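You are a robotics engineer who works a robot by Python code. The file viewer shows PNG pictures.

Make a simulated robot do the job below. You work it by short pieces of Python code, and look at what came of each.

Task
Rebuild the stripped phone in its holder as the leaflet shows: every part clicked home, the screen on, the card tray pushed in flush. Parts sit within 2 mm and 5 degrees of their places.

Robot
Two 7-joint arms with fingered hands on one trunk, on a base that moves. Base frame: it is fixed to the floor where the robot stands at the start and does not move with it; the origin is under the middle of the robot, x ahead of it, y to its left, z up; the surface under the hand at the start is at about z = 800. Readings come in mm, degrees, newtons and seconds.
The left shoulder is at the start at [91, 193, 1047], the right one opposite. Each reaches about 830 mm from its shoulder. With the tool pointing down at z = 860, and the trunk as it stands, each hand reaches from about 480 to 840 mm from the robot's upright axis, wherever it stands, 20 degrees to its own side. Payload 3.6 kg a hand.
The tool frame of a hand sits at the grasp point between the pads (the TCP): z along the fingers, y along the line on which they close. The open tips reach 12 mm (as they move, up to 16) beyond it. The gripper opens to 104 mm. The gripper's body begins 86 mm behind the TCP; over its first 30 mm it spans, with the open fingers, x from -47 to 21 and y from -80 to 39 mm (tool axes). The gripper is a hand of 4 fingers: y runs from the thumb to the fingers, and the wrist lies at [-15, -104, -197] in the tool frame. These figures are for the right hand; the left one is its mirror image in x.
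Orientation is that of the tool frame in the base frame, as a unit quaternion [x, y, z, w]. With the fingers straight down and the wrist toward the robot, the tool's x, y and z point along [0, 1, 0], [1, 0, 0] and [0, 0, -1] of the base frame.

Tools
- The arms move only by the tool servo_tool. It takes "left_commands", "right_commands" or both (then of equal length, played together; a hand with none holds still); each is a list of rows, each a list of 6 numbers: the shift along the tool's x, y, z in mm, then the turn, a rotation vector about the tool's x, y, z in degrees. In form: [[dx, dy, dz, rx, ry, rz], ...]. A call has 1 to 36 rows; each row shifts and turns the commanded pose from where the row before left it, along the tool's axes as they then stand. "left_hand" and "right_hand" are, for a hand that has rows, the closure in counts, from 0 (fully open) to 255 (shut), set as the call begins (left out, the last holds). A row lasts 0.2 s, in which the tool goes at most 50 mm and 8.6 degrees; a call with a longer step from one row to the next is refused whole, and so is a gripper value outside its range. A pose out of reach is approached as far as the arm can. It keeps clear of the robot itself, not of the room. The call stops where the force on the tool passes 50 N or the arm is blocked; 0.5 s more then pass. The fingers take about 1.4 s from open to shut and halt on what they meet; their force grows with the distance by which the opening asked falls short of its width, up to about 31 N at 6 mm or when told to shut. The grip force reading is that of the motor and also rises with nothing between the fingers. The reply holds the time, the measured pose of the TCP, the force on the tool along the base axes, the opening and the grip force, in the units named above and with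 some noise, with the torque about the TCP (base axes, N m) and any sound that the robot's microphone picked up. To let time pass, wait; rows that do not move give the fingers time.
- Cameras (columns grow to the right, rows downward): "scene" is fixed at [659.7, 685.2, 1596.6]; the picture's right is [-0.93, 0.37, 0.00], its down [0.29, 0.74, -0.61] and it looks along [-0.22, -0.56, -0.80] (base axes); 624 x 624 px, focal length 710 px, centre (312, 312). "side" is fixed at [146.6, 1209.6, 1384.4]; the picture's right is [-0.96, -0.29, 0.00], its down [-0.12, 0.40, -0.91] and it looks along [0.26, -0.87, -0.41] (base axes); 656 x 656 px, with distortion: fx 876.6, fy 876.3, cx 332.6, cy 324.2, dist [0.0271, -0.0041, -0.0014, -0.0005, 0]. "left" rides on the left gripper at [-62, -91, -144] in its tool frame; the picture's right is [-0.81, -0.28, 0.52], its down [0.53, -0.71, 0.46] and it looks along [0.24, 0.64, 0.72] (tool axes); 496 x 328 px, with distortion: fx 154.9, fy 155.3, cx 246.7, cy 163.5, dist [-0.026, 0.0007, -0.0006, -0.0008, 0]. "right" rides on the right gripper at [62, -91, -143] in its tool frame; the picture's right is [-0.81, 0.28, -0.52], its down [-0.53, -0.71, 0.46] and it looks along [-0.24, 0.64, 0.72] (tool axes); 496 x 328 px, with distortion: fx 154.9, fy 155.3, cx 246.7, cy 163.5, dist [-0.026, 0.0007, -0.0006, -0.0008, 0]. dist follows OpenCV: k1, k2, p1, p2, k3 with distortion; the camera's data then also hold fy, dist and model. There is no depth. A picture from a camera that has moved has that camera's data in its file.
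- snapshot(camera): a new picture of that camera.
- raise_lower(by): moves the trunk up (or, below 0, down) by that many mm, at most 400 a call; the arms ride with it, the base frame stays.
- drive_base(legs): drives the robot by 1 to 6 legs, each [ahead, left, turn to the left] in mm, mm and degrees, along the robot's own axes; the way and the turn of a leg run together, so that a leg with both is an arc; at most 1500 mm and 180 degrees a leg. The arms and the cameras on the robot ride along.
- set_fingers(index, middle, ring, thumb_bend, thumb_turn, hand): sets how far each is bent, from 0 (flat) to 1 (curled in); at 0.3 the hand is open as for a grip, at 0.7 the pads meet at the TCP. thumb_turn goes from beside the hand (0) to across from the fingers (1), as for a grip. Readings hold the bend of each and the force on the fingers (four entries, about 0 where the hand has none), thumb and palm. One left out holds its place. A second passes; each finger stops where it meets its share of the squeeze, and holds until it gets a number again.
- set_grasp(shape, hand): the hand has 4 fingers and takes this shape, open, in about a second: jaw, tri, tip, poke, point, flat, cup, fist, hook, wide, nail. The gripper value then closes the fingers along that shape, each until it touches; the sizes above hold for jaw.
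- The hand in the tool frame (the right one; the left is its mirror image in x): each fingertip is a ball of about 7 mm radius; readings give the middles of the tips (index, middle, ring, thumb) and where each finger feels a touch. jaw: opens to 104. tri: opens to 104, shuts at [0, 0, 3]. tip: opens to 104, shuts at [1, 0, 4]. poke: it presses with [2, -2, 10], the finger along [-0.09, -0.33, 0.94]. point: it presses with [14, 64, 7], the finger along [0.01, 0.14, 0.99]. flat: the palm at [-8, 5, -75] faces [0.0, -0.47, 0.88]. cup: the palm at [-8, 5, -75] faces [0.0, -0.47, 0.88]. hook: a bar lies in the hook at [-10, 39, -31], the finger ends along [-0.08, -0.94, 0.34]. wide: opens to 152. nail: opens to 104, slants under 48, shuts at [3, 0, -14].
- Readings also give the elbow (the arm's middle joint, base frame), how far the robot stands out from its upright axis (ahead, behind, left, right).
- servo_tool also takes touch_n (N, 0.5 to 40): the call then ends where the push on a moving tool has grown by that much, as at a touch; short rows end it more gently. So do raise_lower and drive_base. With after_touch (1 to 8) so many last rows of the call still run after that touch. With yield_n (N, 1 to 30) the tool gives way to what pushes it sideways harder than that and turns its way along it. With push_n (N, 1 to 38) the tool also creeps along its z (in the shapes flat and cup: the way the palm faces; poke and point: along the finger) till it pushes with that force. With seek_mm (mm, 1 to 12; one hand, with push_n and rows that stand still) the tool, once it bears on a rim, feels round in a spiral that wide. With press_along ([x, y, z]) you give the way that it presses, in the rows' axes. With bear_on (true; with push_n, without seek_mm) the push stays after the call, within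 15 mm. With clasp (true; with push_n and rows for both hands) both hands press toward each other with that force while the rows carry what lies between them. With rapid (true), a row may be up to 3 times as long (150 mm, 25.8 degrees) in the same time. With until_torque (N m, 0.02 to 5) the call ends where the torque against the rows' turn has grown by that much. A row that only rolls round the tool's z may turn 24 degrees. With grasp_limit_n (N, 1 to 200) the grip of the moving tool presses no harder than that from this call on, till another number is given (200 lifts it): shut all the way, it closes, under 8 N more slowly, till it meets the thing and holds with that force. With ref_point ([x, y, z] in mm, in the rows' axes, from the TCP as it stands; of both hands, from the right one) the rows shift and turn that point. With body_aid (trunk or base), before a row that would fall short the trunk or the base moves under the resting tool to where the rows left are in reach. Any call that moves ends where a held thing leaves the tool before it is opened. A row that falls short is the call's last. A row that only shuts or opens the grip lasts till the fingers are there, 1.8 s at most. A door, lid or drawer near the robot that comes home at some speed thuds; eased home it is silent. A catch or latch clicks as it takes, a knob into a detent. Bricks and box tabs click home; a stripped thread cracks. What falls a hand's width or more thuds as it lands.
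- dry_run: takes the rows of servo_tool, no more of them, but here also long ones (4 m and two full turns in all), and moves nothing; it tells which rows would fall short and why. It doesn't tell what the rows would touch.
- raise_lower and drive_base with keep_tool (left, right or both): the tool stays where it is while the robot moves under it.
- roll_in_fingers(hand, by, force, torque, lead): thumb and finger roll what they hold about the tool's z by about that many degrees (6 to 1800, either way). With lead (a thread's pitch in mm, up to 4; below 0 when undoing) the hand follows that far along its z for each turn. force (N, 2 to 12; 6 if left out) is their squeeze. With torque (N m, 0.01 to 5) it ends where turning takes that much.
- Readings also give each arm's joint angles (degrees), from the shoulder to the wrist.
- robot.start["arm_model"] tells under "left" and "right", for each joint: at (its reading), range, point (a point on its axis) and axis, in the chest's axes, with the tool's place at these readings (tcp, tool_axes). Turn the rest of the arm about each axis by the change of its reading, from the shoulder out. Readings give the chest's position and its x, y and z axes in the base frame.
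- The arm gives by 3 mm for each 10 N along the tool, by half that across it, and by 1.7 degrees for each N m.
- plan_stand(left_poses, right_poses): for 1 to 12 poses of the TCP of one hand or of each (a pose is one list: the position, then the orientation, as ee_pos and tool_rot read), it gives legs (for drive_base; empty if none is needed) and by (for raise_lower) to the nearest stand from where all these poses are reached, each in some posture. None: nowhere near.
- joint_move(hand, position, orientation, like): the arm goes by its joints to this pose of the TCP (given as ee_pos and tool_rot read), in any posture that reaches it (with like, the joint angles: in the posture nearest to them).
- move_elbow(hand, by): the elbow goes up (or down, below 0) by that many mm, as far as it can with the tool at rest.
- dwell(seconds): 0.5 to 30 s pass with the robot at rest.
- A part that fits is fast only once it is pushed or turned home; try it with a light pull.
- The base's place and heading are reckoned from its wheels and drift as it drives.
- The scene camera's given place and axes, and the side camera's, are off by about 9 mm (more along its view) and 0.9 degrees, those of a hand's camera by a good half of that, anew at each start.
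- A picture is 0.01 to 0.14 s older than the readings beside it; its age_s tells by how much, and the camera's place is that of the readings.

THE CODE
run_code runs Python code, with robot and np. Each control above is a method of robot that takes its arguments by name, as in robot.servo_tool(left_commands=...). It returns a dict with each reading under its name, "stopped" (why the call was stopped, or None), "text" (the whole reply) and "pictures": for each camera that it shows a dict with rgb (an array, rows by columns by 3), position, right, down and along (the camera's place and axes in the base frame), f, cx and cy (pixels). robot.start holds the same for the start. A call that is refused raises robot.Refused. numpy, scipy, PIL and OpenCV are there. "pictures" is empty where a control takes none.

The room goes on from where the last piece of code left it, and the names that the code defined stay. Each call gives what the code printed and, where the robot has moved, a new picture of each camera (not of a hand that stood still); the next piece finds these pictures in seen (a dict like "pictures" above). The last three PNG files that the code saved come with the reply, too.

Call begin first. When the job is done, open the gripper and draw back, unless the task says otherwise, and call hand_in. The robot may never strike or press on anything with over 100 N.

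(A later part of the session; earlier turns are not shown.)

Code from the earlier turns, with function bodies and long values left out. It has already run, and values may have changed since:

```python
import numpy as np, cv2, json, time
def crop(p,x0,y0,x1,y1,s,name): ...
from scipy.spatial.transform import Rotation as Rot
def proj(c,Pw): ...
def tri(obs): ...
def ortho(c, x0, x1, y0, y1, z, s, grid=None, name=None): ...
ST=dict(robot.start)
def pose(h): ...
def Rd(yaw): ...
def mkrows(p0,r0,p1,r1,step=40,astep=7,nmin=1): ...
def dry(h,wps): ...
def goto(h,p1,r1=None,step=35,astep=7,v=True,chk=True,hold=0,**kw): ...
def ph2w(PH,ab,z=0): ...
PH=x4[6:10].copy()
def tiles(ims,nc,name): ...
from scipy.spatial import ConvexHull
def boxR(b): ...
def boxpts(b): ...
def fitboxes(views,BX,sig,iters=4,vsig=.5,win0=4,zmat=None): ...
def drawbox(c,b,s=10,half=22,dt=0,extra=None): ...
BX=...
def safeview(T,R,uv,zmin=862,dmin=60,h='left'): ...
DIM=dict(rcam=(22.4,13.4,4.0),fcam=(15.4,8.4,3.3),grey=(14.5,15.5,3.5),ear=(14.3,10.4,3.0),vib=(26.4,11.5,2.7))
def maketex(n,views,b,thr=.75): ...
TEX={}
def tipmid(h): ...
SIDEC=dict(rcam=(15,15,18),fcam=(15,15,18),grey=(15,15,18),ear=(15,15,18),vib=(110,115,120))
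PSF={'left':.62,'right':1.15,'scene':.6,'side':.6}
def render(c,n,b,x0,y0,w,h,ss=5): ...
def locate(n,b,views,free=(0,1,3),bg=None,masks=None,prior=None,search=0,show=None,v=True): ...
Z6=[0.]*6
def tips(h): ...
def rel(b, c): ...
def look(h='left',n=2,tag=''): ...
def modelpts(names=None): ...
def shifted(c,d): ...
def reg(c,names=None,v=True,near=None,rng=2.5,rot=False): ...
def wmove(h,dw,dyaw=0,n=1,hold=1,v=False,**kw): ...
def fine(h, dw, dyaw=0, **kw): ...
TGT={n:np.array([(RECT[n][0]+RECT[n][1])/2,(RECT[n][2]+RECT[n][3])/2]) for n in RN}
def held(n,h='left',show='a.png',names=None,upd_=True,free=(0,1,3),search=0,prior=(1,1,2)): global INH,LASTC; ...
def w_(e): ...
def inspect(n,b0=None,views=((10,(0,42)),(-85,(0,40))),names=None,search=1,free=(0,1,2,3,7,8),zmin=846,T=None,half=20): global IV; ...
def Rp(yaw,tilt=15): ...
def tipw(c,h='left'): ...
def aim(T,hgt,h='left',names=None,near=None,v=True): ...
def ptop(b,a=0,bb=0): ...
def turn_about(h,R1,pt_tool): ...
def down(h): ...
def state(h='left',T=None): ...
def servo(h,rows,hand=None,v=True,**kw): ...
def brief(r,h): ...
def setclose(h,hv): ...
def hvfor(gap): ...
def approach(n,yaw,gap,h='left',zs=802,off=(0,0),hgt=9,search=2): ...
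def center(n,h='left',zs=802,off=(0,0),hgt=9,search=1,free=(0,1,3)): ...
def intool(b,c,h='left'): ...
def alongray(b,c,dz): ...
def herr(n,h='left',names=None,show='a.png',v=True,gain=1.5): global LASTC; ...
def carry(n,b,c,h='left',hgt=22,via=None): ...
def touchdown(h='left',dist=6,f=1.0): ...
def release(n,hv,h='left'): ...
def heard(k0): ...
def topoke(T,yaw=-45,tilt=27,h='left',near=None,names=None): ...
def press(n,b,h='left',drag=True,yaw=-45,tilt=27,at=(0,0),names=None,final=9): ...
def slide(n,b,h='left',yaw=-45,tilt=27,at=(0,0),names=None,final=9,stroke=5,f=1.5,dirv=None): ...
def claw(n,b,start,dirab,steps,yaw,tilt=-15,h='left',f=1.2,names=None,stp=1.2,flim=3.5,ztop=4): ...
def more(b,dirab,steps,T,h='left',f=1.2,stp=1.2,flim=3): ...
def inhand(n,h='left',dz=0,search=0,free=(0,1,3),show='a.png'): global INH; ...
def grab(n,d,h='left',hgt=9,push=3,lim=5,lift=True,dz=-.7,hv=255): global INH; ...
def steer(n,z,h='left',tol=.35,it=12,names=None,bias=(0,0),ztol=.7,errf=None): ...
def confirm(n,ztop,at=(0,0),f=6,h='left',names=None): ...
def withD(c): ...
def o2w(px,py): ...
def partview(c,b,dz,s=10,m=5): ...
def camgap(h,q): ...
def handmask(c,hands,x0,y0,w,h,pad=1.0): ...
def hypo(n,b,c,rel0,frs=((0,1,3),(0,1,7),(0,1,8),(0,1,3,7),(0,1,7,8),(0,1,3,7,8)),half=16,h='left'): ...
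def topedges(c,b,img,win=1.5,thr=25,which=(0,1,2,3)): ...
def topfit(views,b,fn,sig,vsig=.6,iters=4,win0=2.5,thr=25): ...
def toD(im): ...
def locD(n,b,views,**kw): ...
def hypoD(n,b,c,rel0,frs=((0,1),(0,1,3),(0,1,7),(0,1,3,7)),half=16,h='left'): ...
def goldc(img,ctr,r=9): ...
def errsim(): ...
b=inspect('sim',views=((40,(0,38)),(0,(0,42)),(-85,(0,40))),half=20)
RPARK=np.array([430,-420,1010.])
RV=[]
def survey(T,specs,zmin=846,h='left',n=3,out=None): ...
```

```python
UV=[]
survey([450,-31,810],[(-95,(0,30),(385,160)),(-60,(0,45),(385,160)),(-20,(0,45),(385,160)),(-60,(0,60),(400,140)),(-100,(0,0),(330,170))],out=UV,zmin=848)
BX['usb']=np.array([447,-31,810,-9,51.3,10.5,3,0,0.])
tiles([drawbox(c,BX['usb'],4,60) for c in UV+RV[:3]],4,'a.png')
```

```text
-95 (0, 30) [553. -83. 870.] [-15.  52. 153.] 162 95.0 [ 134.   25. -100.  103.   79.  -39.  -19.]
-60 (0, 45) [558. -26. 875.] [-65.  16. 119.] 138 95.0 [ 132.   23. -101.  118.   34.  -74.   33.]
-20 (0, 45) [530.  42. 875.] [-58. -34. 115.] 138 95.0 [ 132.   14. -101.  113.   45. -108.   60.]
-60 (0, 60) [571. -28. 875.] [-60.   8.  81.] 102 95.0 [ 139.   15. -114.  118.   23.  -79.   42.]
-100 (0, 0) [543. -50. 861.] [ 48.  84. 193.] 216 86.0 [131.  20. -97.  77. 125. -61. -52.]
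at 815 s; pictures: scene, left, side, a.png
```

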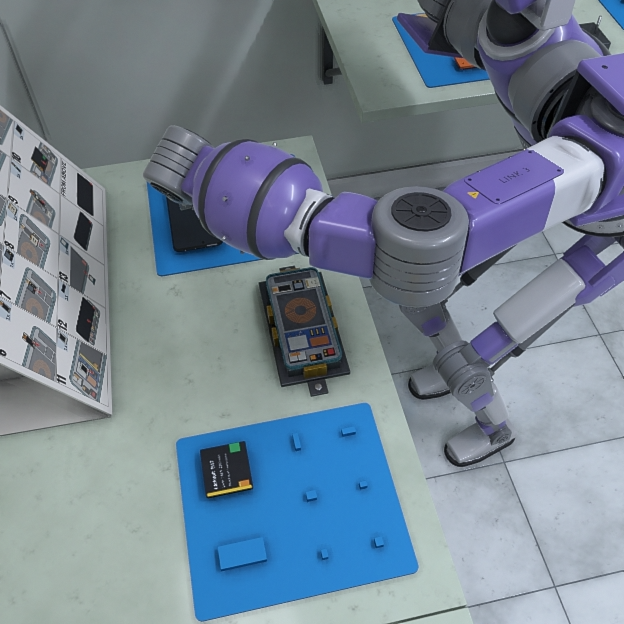

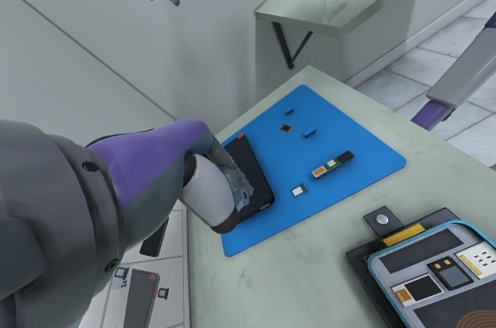

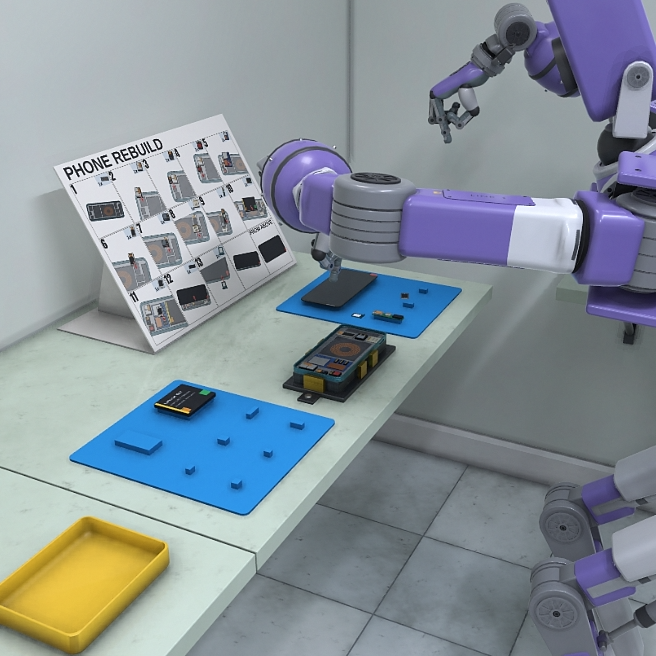

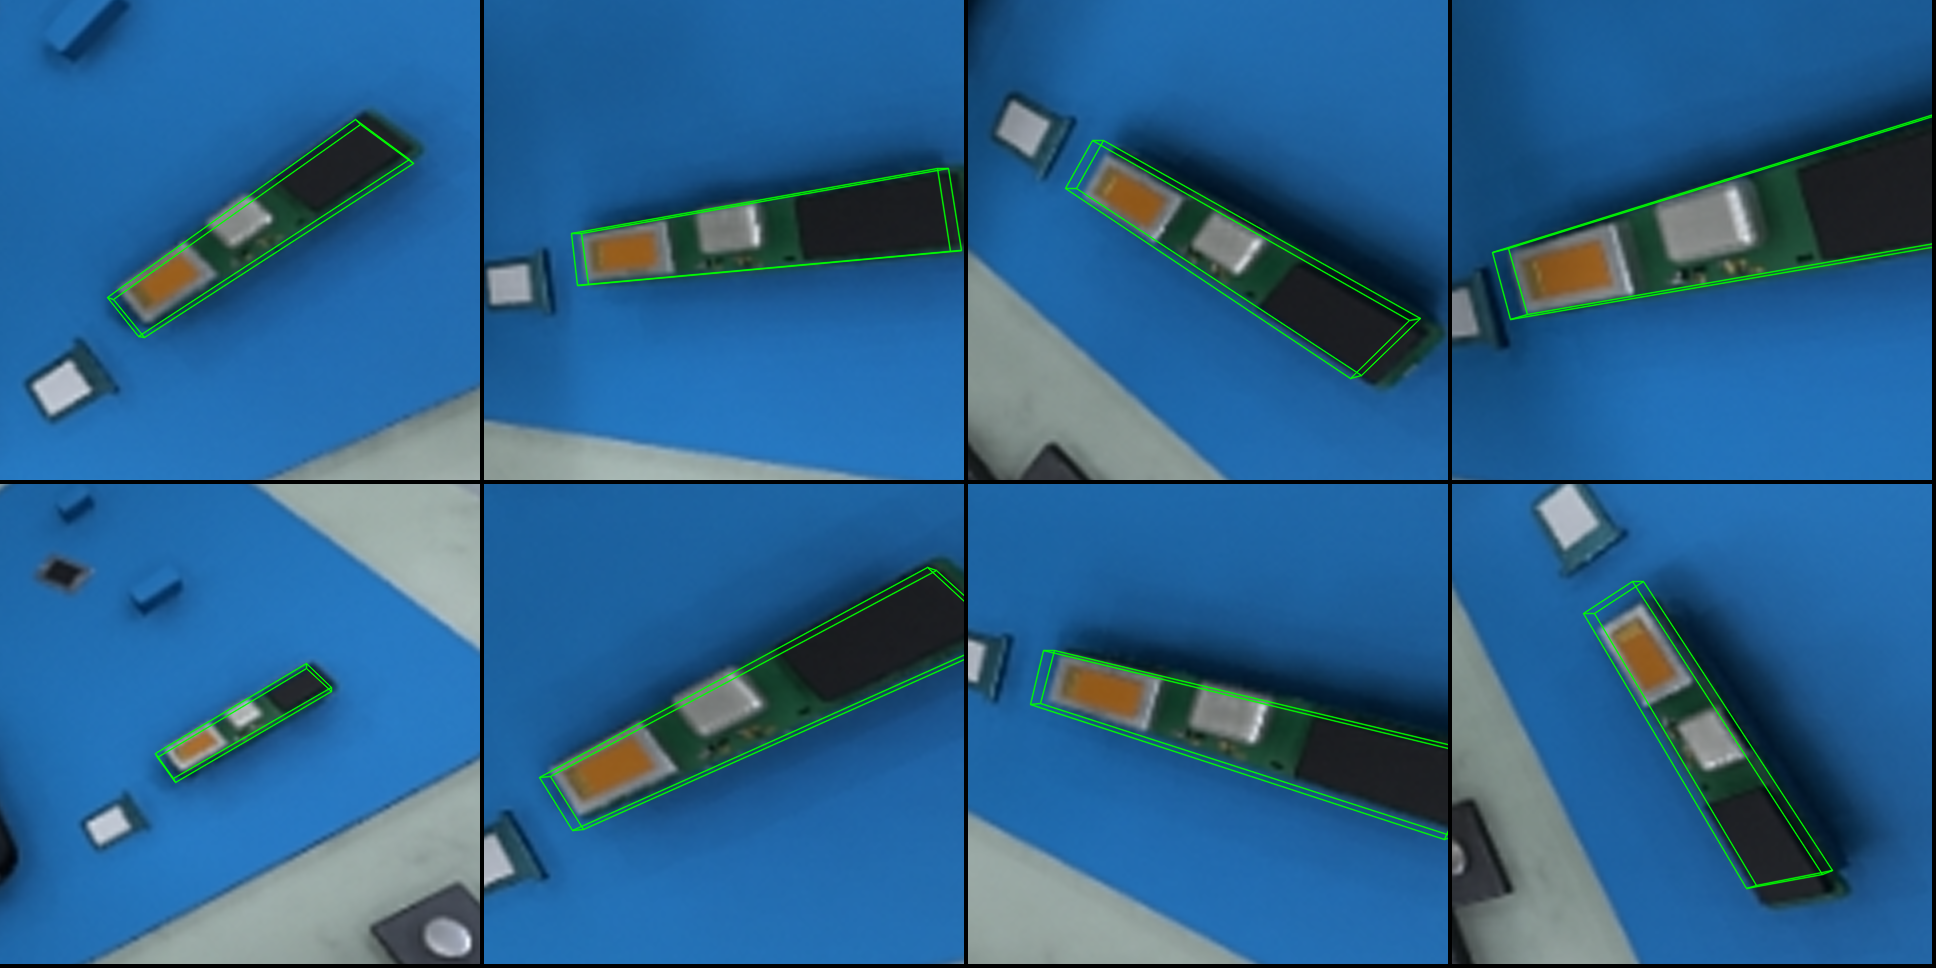

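```python
def withG(c):
    d=dict(c);f=c['rgbf'];d['D']=(f[...,2]-f[...,1])/(f.sum(-1)+25)*600;return d
BX['usb']=np.array([444.6,-31.3,810,-9,51.3,10.5,2.2,0,0.])
UA=UV+RV[:3]
B_1,dts=fitboxes([withG(c) for c in UA],BX,{'usb':[2,2,2,3,.8,.5,1,1,0.01]},iters=5,vsig=.7,win0=3)
bu=B_1['usb'];print(bu,dts.round(1))
UAr=[shifted(c,d) for c,d in zip(UA,dts)]
tiles([drawbox(c,bu,4,60) for c in UAr],4,'a.png')
tiles([partview(c,bu,bu[6]+.6,12,3) for c in UAr],8,'b.png')
```

```text
med res 0.17 n 382
[444.54 -31.24 810.35  -9.18  50.95  10.48   1.65  -2.17   0.  ] [[ 0.  -0.2 -0.7]
 [-0.1 -0.6 -1.4]
 [ 0.5 -0.   0.3]
 [-0.1 -0.8 -0.2]
 [-0.5  0.4  1.9]
 [-0.9  0.5  0.3]
 [ 0.2  0.6  0.1]
 [ 1.1 -0.1  0. ]]
at 815 s; pictures: a.png, b.png
```

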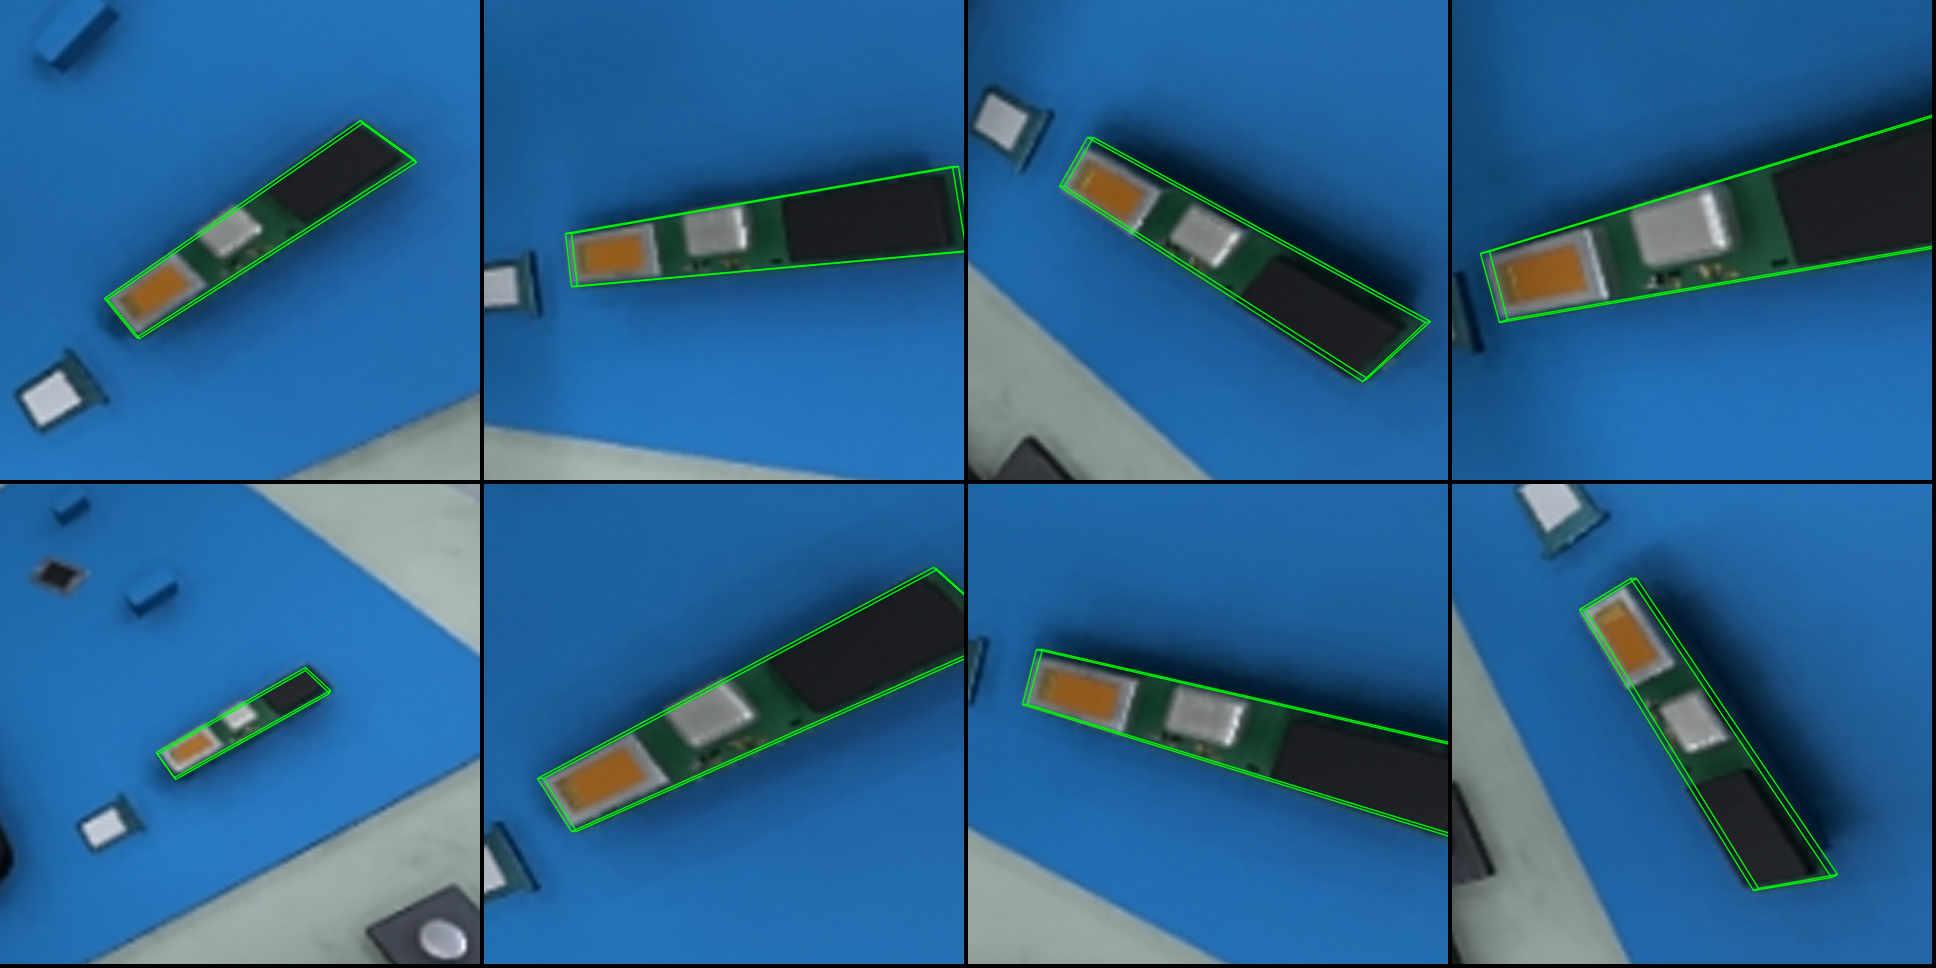

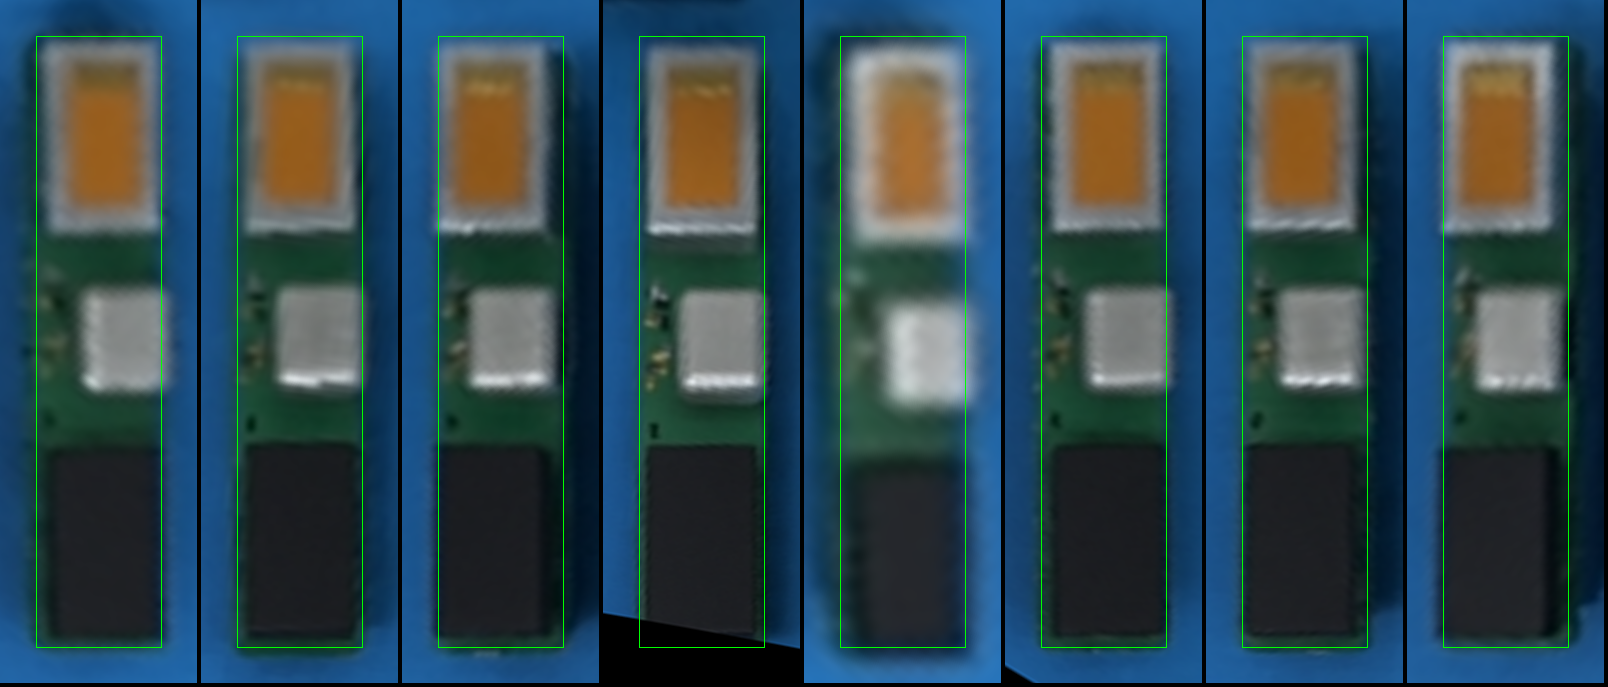

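```python
def cent(c,P,fn,r):
    u=proj(c,P);x0,y0=int(u[0])-r,int(u[1])-r;Q=c['rgbf'][y0:y0+2*r+1,x0:x0+2*r+1];w=fn(Q);yy,xx=np.mgrid[:w.shape[0],:w.shape[1]];return np.array([(w*xx).sum(),(w*yy).sum()])/w.sum()+[x0,y0]
Po=ptop(bu,17.3,0);obs=[(c,*cent(c,Po,lambda Q:np.clip(Q[...,0]-Q[...,2]-20,0,50),18)) for c in UA];print(tri(obs))
# silver frame at the orange end
bf=np.r_[tri(obs)[0]-[0,0,1],-9.1,15.8,9,1,0,0]
bf,UAf=topfit(UA,bf,lambda c:c['rgbf'][...,0],[2,2,2,1,1,1,0,0,0],vsig=.6,win0=1.5,thr=30)
bb=np.r_[bf[:3]-boxR(bf).apply([17,0,0]),-9.1,51.3,10.5,1,0,0]
tiles([partview(c,bb,1,12,3) for c in UAf],8,'b.png')
```

```text
(array([460.7 , -33.6 , 813.85]), [0.47, 0.78, 0.72, 0.7, 0.49, 1.01, 0.63, 0.88])
topfit [461.27 -33.52 812.58  -8.99  15.95   9.12   1.     0.     0.  ] med 0.07 n 337 
 [[0.1, 0.3, -0.7], [-0.4, -0.1, -0.6], [0.5, -0.3, 0.4], [0.2, -0.4, 0.0], [-0.4, -0.1, -0.3], [-0.8, 0.9, 0.1], [-0.0, 0.9, 0.3], [0.8, -0.4, 0.6]]
at 815 s; pictures: b.png
```

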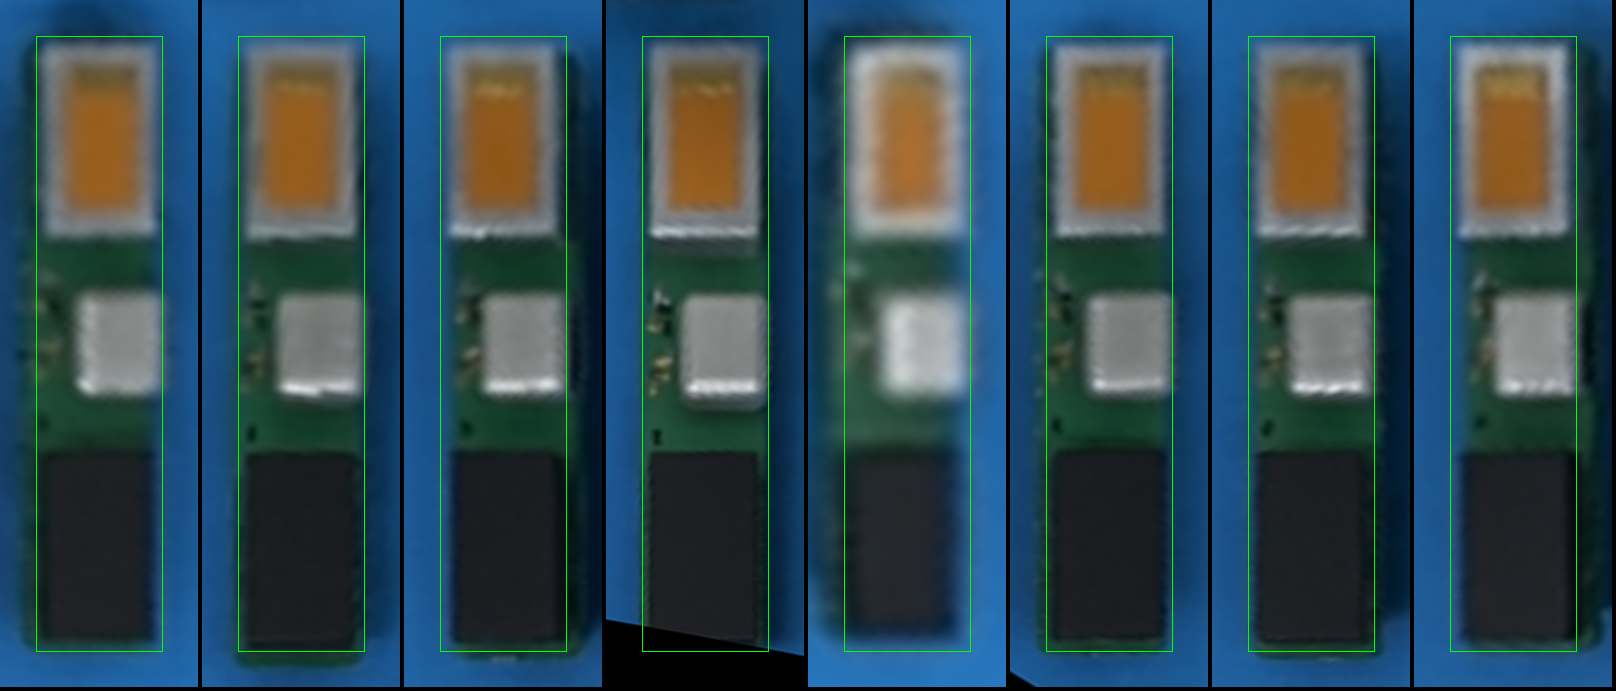

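```python
bu=np.r_[bb[:2],bb[2]+1-3.7,-9.05,50.4,9.8,3.7,0,0];print(bu)
TEX['usb']=maketex('usb',[UAf[1],UAf[6],UAf[5]],bu,thr=.5);DIM['usb']=tuple(bu[4:7]);SIDEC['usb']=(15,45,35);BX['usb']=bu
for c in UAf: locate('usb',bu,[c],bg=True)
Pu=ph2w(PH,TGT['usb'],0)
for yaw in (81,-99):
    o=dry('left',[([500,20,890],Rd(-30)),([460,0,890],Rd(yaw)),([442,-31,880],Rd(yaw)),([442,-31,803],Rd(yaw)),([442,-31,870],Rd(yaw)),([*Pu[:2],870],Rd(yaw)),([*Pu[:2],820],Rd(yaw)*Rot.from_euler('y',10,degrees=True)),([*Pu[:2],820],Rd(yaw)*Rot.from_euler('y',-10,degrees=True))]);print(yaw,o['text'][:400])
```

```text
[444.48 -30.87 809.88  -9.05  50.4    9.8    3.7    0.     0.  ]
usb [1.6 1.7 1.8]
usb -> [444.58 -30.67 809.88  -9.7 ] [0. 0.] rms [8.3]
usb -> [444.25 -30.82 809.88  -8.97] [0. 0.] rms [7.1]
usb -> [444.33 -31.29 809.88  -7.44] [0. 0.] rms [10.6]
usb -> [443.99 -30.75 809.88  -8.74] [0. 0.] rms [8.9]
usb -> [444.75 -30.35 809.88 -10.16] [0. 0.] rms [15.9]
usb -> [444.5  -30.75 809.88  -9.3 ] [0. 0.] rms [6.3]
usb -> [444.2  -30.98 809.88  -8.13] [0. 0.] rms [8.6]
usb -> [444.44 -31.41 809.88  -7.52] [0. 0.] rms [12.4]
81 every row is in reach
left fingertips at the last pose, as now bent (base frame): [[461.0, 70.0, 817.0], [440.0, 69.0, 864.0], [422.0, 68.0, 870.0], [456.0, 67.0, 861.0]]
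-99 every row is in reach
left fingertips at the last pose, as now bent (base frame): [[454.0, 69.0, 817.0], [475.0, 71.0, 864.0], [492.0, 72.0, 870.0], [459.0, 73.0, 861.0]]
at 815 s; pictures: scene, side
```

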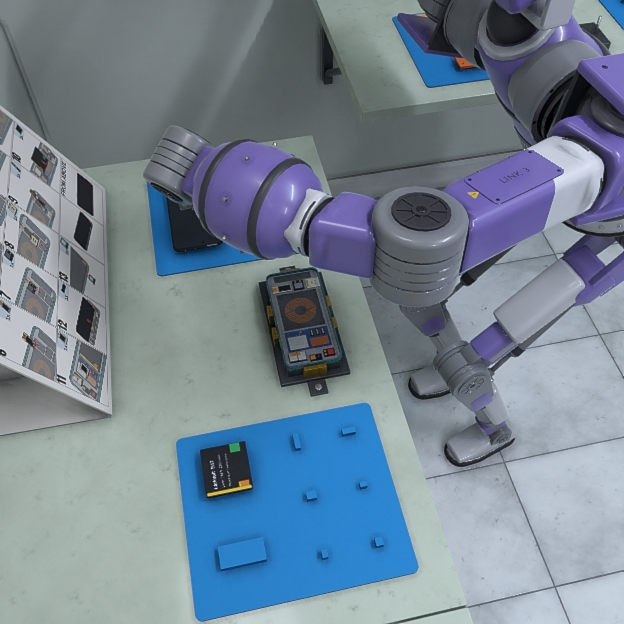

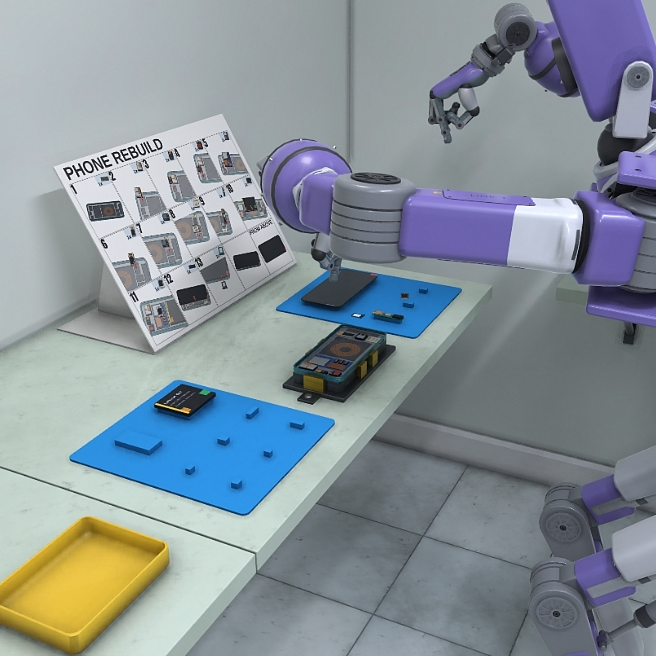

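```python
SUB={}
if 'render1' not in globals(): render1=render
def rawbox(c,b,T,side,x0,y0,w,h,ss):
    uv=(proj(c,boxpts(b))-[x0,y0]+.5)*ss-.5;H_,W_=T.shape[:2]
    Hm=cv2.getPerspectiveTransform(np.float32([[-.5,-.5],[W_-.5,-.5],[W_-.5,H_-.5],[-.5,H_-.5]]),np.float32(uv[[7,5,1,3]]))
    top=cv2.warpPerspective(T,Hm,(w*ss,h*ss),flags=cv2.INTER_LINEAR,borderMode=cv2.BORDER_REPLICATE)
    yy,xx=np.mgrid[:h*ss,:w*ss].astype(np.float32)
    def poly(P_):
        a=np.ones((h*ss,w*ss),np.float32);ctr=P_.mean(0)
        for p,q in zip(P_,np.roll(P_,-1,0)):
            nv=np.array([q[1]-p[1],p[0]-q[0]]);nv/=np.linalg.norm(nv)+1e-9
            if nv@(ctr-p)<0: nv=-nv
            a=np.minimum(a,np.clip((xx-np.float32(p[0]))*np.float32(nv[0])+(yy-np.float32(p[1]))*np.float32(nv[1])+.5,0,1))
        return a
    at=poly(uv[[7,5,1,3]]);al=np.maximum(poly(uv[ConvexHull(uv).vertices]),at)
    return top*at[...,None]+np.float32(side)*(al-at)[...,None],al
def subbox(b,s): return np.r_[b[:3]+boxR(b).apply(s[:3]),b[3],s[3:6],b[7:]]
def render(c,n,b,x0,y0,w,h,ss=5):
    D=n.endswith('D') and n[:-1] in SUB
    if n not in SUB and not D: return render1(c,n,b,x0,y0,w,h,ss)
    ss=3;im=0;al=0
    for s,T,side in SUB[n[:-1] if D else n]:
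        if D: T=toD(T);side=toD(np.float32(side))
        i2,a2=rawbox(c,subbox(b,np.array(s,float)),T,side,x0,y0,w,h,ss);im=im*(1-a2[...,None])+i2;al=al*(1-a2)+a2
    sg=np.sqrt(max(PSF[c['cam']]**2-.12,.05))*ss
    o=cv2.GaussianBlur(np.dstack([im,al]).astype(np.float32),(0,0),sg)[ss//2::ss,ss//2::ss]
    return o[...,:3],o[...,3]
def flat(col): return np.ones((4,4,3),np.float32)*np.float32(col)
sF=(17,0,1.2,15.7,8.9,2.5);sK=(-17,0,1.2,15.7,8.9,2.5);sC=(0.1,-1.85,1.2,8.4,6.8,2.5)
vs=[UAf[1],UAf[6],UAf[5]]
tF=maketex('f',vs,subbox(bu,np.array(sF)),.5);tC=maketex('c',vs,subbox(bu,np.array(sC)),.5)
for t in (tF,tC): t[:,:4]=t[:,4:5];t[:,-4:]=t[:,-5:-4];t[:4]=t[4:5];t[-4:]=t[-5:-4]
print(TEX['usb'][150:160,30:50].mean((0,1)),TEX['usb'][320:360,30:50].mean((0,1)))
SUB['usb']=[((0,0,0,51.3,10.5,1.2),flat((24,68,48)),(12,40,30)),(sK,flat((31,32,37)),(14,14,17)),(sC,tC,(35,45,45)),(sF,tF,(35,55,50))]
bu[4:6]=[51.3,10.5];DIM['usb']=tuple(bu[4:7])
for c in UAf: locate('usb',bu,[c],bg=True)
b=locate('usb',bu,[UAf[0],UAf[7]],bg=True,show='a.png')
```

```text
f [1.3 1.5 1.5]
c [1.6 1.7 1.7]
[19.81 60.15 41.74] [27.46 29.15 32.71]
usb -> [444.55 -30.85 809.88  -9.06] [0. 0.] rms [8.9]
usb -> [444.45 -30.83 809.88  -8.94] [0. 0.] rms [9.4]
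usb -> [444.45 -30.98 809.88  -8.23] [0. 0.] rms [11.8]
usb -> [444.4  -30.67 809.88  -9.24] [0. 0.] rms [11.3]
usb -> [444.64 -30.55 809.88  -9.4 ] [0. 0.] rms [15.5]
usb -> [444.58 -30.88 809.88  -8.94] [0. 0.] rms [9.4]
usb -> [444.47 -30.82 809.88  -8.66] [0. 0.] rms [10.6]
usb -> [444.46 -31.04 809.88  -8.39] [0. 0.] rms [12.6]
usb -> [444.5  -30.97 809.88  -8.74] [0. 0.] rms [9.4, 12.7]
at 815 s; pictures: a.png
```

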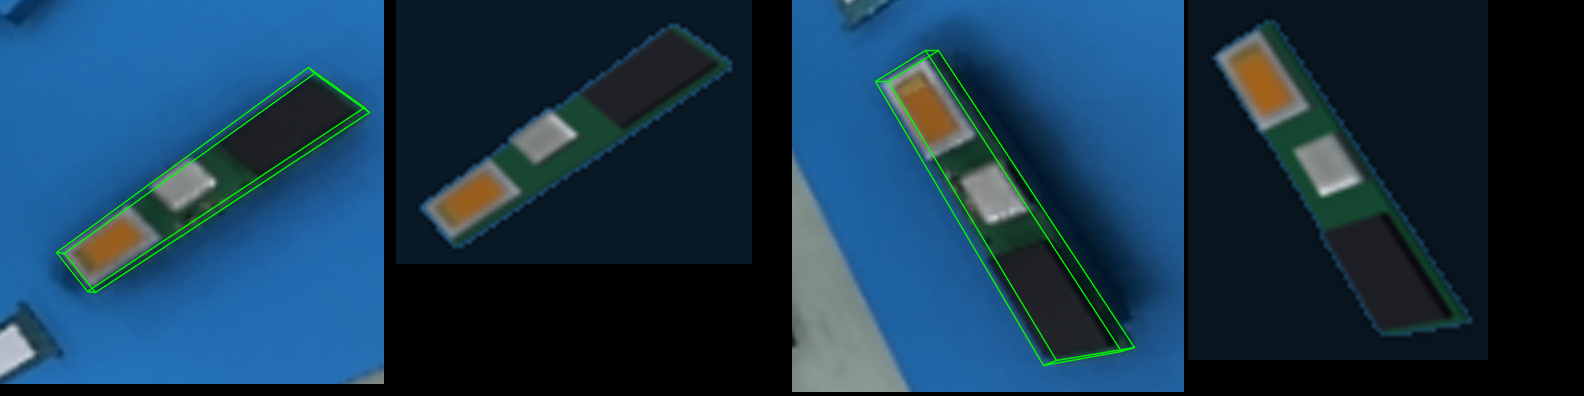

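```python
BX['usb']=bu.copy()
goto('left',[500,20,890],Rd(-30),v=False);goto('left',[445,-30,880],Rd(81),v=False)
b,d=approach('usb',81,20,zs=809.4,hgt=9,search=1)
c=look('left',2);crop(c,190,110,330,250,6,'b.png');print(ST['left_joint angles'])
```

```text
usb -> [444.89 -32.32 809.88  -9.84] [0. 0.] rms [27.1]
moved since survey [ 0.41 -1.46] -0.8 hand off by [ 0.33 -2.19 -2.46] idx [ -3.2  14.4 -13.5] th [ -2.2 -14.4 -14.5] ff [0.1, 0.0, 0.1, 0.0, 0.0, 0.1]
[144.3, -6.2, -114.8, 93.2, 104.2, -100.1, 172.4]
at 827 s; pictures: scene, left, side, a.png, b.png
```

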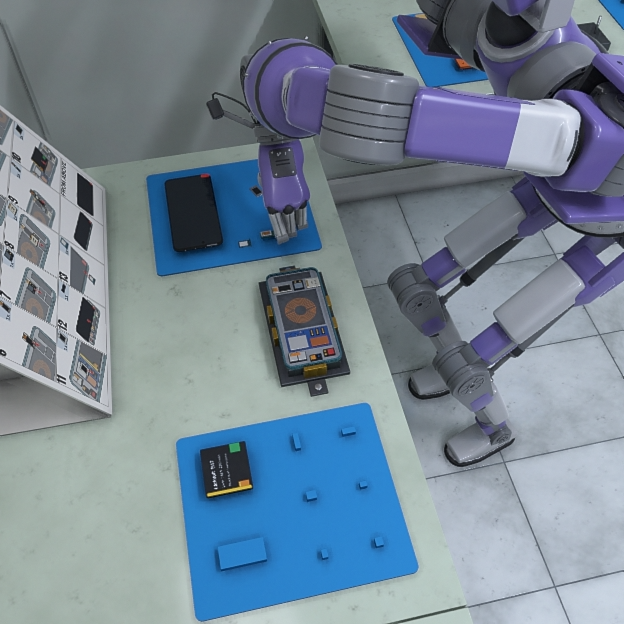

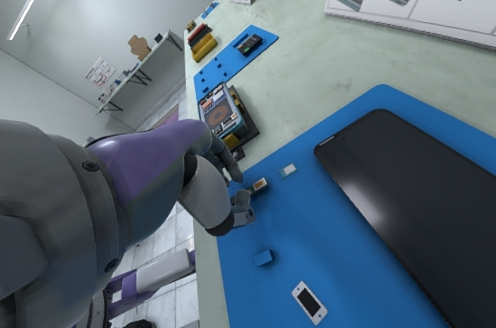

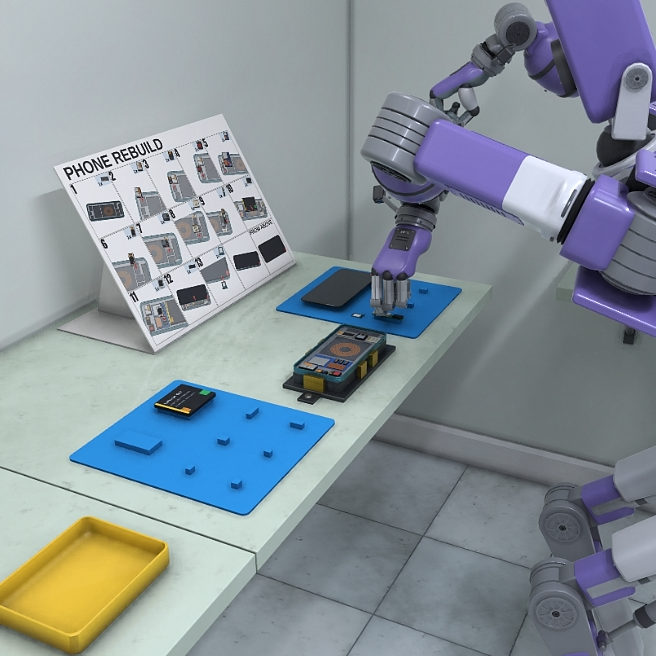

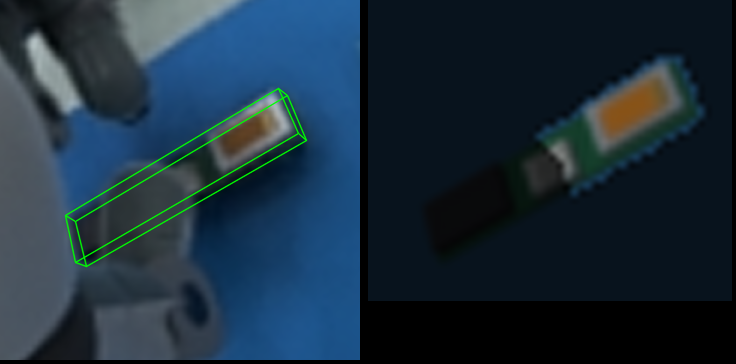

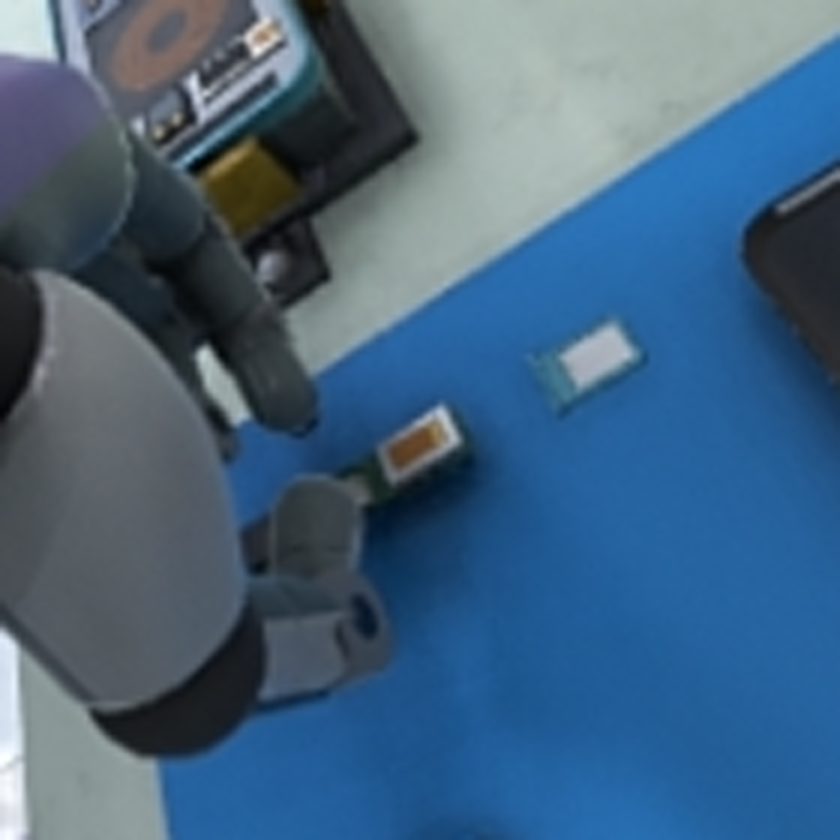

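```python
setclose('left',hvfor(28))
wmove('left',np.array([d[0],d[1]+.5,d[2]-4]),n=2)
BX['usb']=b.copy();b,d=center('usb',zs=809.4,hgt=5)
wmove('left',np.array([d[0],d[1],-7.]),n=3,touch_n=1.5)
touchdown('left',9,1.0)
c=look('left',3);print('tcp at mat',c['tcp'],pose('left')[0]);b=locate('usb',b,[c],bg=True,masks=[c['occ']],search=1,show='a.png');print(intool(b,c),tipmid('left'))
```

```text
usb -> [445.02 -30.84 809.88 -10.16] [0. 0.] rms [21.7]
moved since survey [0.12 1.48] -0.3 hand off by [-0.12 -0.34  0.1 ] idx [ -3.1  17.6 -13.9] th [ -2.5 -18.  -15. ] ff [0.0, 0.1, 0.0, 0.0, 0.1, 0.0]
t=832.9 pos=[442.2, -32.5, 797.1] F=[-0.4, -0.1, 0.8] w=20.2 gf=0.0 STOP: stopped in row 12 (left hand): the force on the tool changed by as much as was asked; the commanded pose now l | left_touch: [[-5.7, 13.4, -6.4], None, None, None]
idx [ -2.6  16.9 -14. ] th [ -2.5 -18.  -15. ] ff [1.4, 0.0, 0.0, 0.0, 0.0, 0.0]
tcp at mat [442.28 -32.17 796.18] [442.2 -32.5 797.1]
usb -> [445.46 -31.7  809.88  -9.25] [0. 0.] rms [25.0]
[ -3.04   0.94 -13.71] [ -2.55  -0.55 -14.5 ]
at 833 s; pictures: scene, left, side, a.png
```

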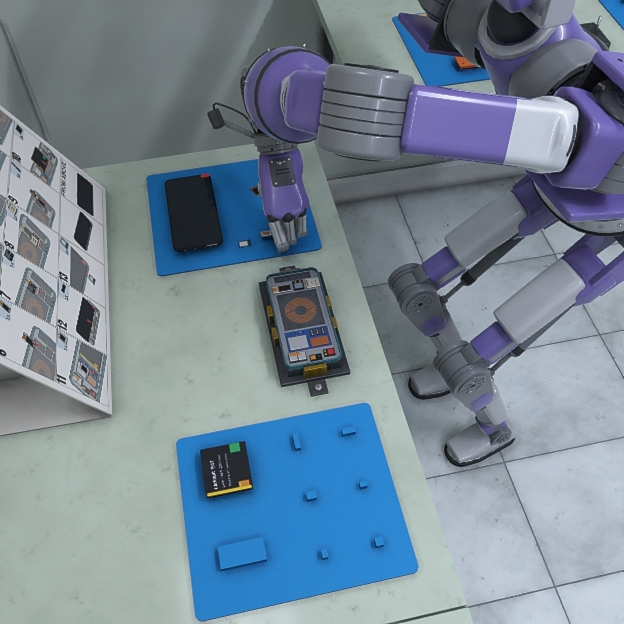

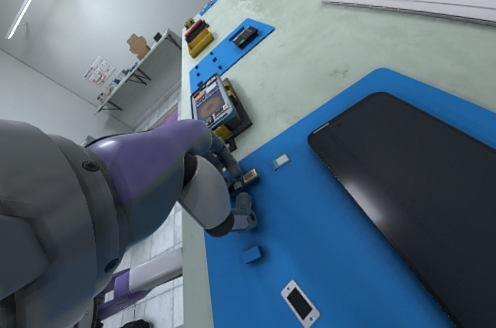

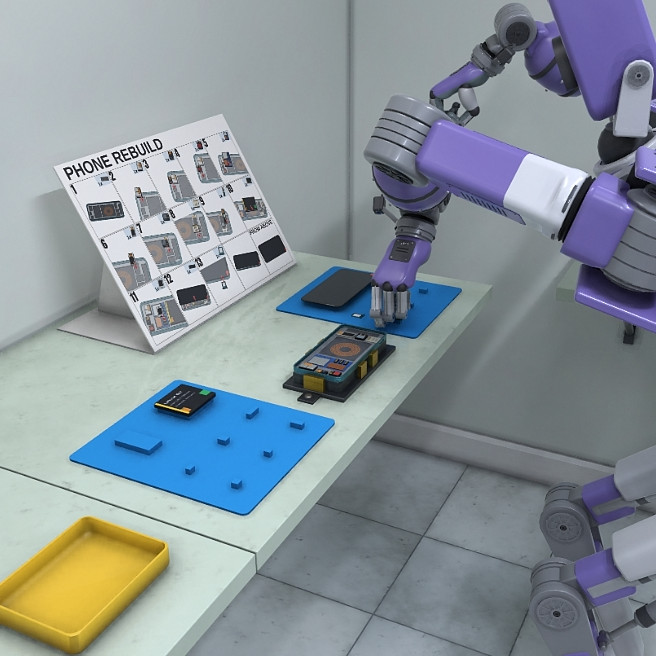

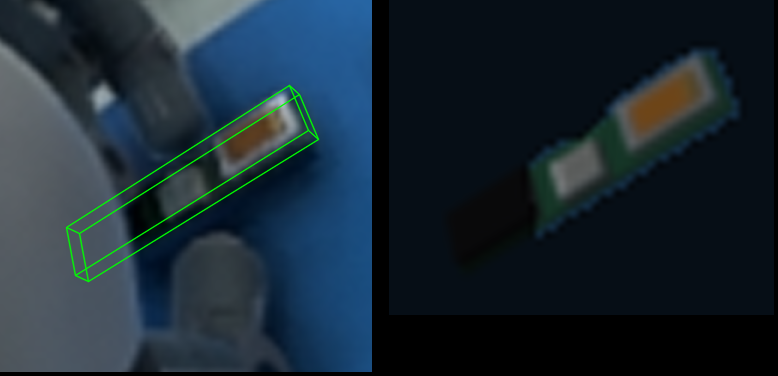

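```python
wmove('left',w_([0.3,1.6,7.4]),n=3)
c=look('left',3);b=locate('usb',b,[c],bg=True,masks=[c['occ']],search=1);print(intool(b,c),c['tcp'],pose('left')[0])
setclose('left',hvfor(17));c=look('left',3);b=locate('usb',b,[c],bg=True,masks=[c['occ']],search=1,show='a.png');print(intool(b,c),c['tcp'],tips('left'))
```

```text
usb -> [445.49 -31.43 809.88 -10.55] [0. 0.] rms [21.7]
[-2.71 -0.53 -6.6 ] [442.89 -30.49 803.28] [443.2 -30.1 803.6]
usb -> [445.4  -31.58 809.88 -10.19] [0. 0.] rms [20.7]
[-2.63 -0.65 -6.74] [442.89 -30.53 803.15] idx [ -3.1  11.4 -12.6] th [ -3.2 -13.2 -15.3] ff [0.1, 0.1, 0.1, 0.0, 0.2, 0.0]
at 836 s; pictures: scene, left, side, a.png
```

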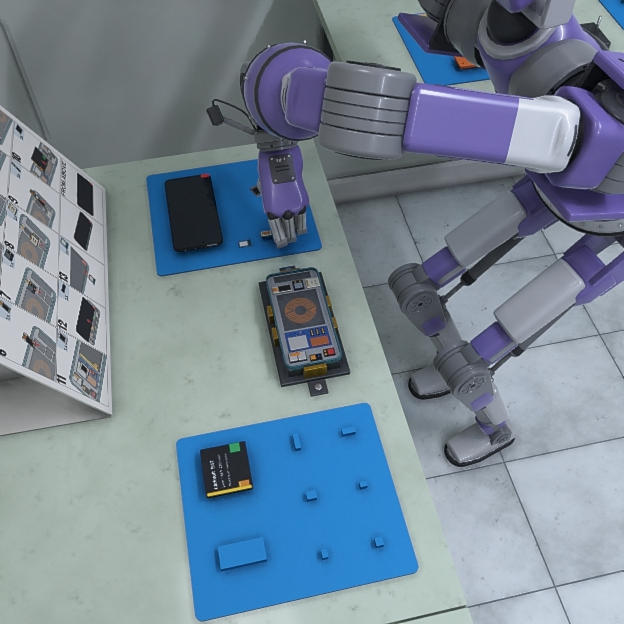

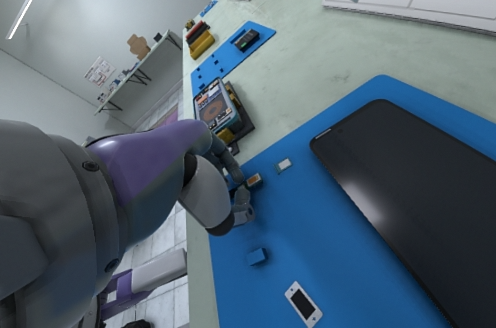

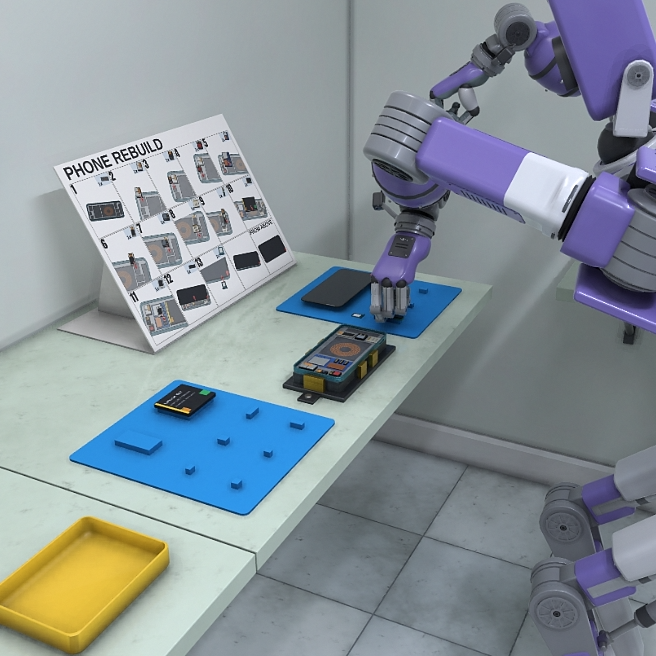

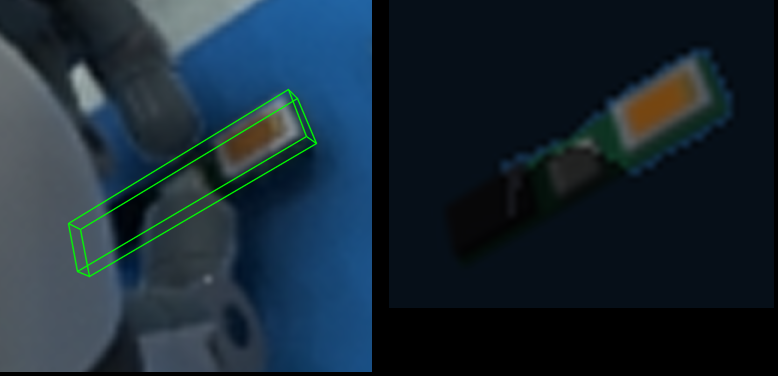

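```python
b_open=b.copy();c_open=c
servo('left',[Z6]*6,hand=255,grasp_limit_n=4.5);print(tips('left'))
c=look('left',3);b=locate('usb',b,[c],bg=True,masks=[c['occ']],search=1);print(intool(b,c));INH=rel(b,c);c_cl=c
wmove('left',np.array([0,0,28.]),n=6,v=True);print(tips('left'))
b,c=inhand('usb',search=1)
HB=hypo('usb',b,c,-90.3,half=28)
```

```text
t=837.0 pos=[443.2, -30.2, 803.9] F=[-0.4, -0.6, 1.8] w=6.9 gf=4.0 meanF=[0.13, -0.29, 1.01] | left_touch: [[-2.5, 5.6, -12.7], None, None, [-3.1, -6.4, -10.8]]
idx [ -4.2  10.8 -14.1] th [ -1.8 -11.6 -15.1] ff [3.4, 0.0, 0.0, 0.0, 3.2, 0.1]
usb -> [444.85 -31.73 809.88 -12.7 ] [0. 0.] rms [32.1]
[-2.1  -0.79 -6.3 ]
t=838.6 pos=[442.7, -30.0, 831.0] F=[-0.3, 0.8, 0.5] w=6.7 gf=4.7 | left_touch: [[-3.1, 4.2, -12.0], None, None, [-0.1, -6.2, -9.0]]
idx [ -4.    8.9 -14.5] th [ -2.9 -11.4 -16.4] ff [3.1, 0.1, 0.0, 0.0, 3.1, 0.0]
usb -> [445.99 -31.05 837.37 -18.4 ] [ 0.02 -0.02] rms [36.8]
in hand [-2.94 -0.73 -6.29] yaw rel -99.3 tips mid [ -3.45  -1.25 -15.45]
usb -> [446.   -31.04 837.37 -18.32] [0. 0.] rms [36.7]
    (0, 1, 3) [-2.95 -0.72 -6.29] -99.3
usb -> [444.19 -30.65 837.37  -9.36] [13.48  0.  ] rms [37.5]
    (0, 1, 7) [-1.1  -0.62 -6.29] -90.3
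usb -> [445.55 -31.95 837.37  -9.36] [ 0.   17.24] rms [36.6]
    (0, 1, 8) [-2.65 -1.69 -6.29] -90.3
usb -> [444.92 -30.72 837.37 -13.9 ] [7.26 0.  ] rms [36.6]
    (0, 1, 3, 7) [-1.83 -0.58 -6.29] -94.8
usb -> [444.54 -30.06 837.37  -9.36] [10.67 15.63] rms [34.8]
    (0, 1, 7, 8) [-1.36  0.01 -6.29] -90.3
usb -> [444.89 -30.13 837.37 -11.47] [ 7.83 14.85] rms [34.4]
    (0, 1, 3, 7, 8) [-1.71  0.   -6.29] -92.4
at 839 s; pictures: scene, left, side, a.png, c.png
```

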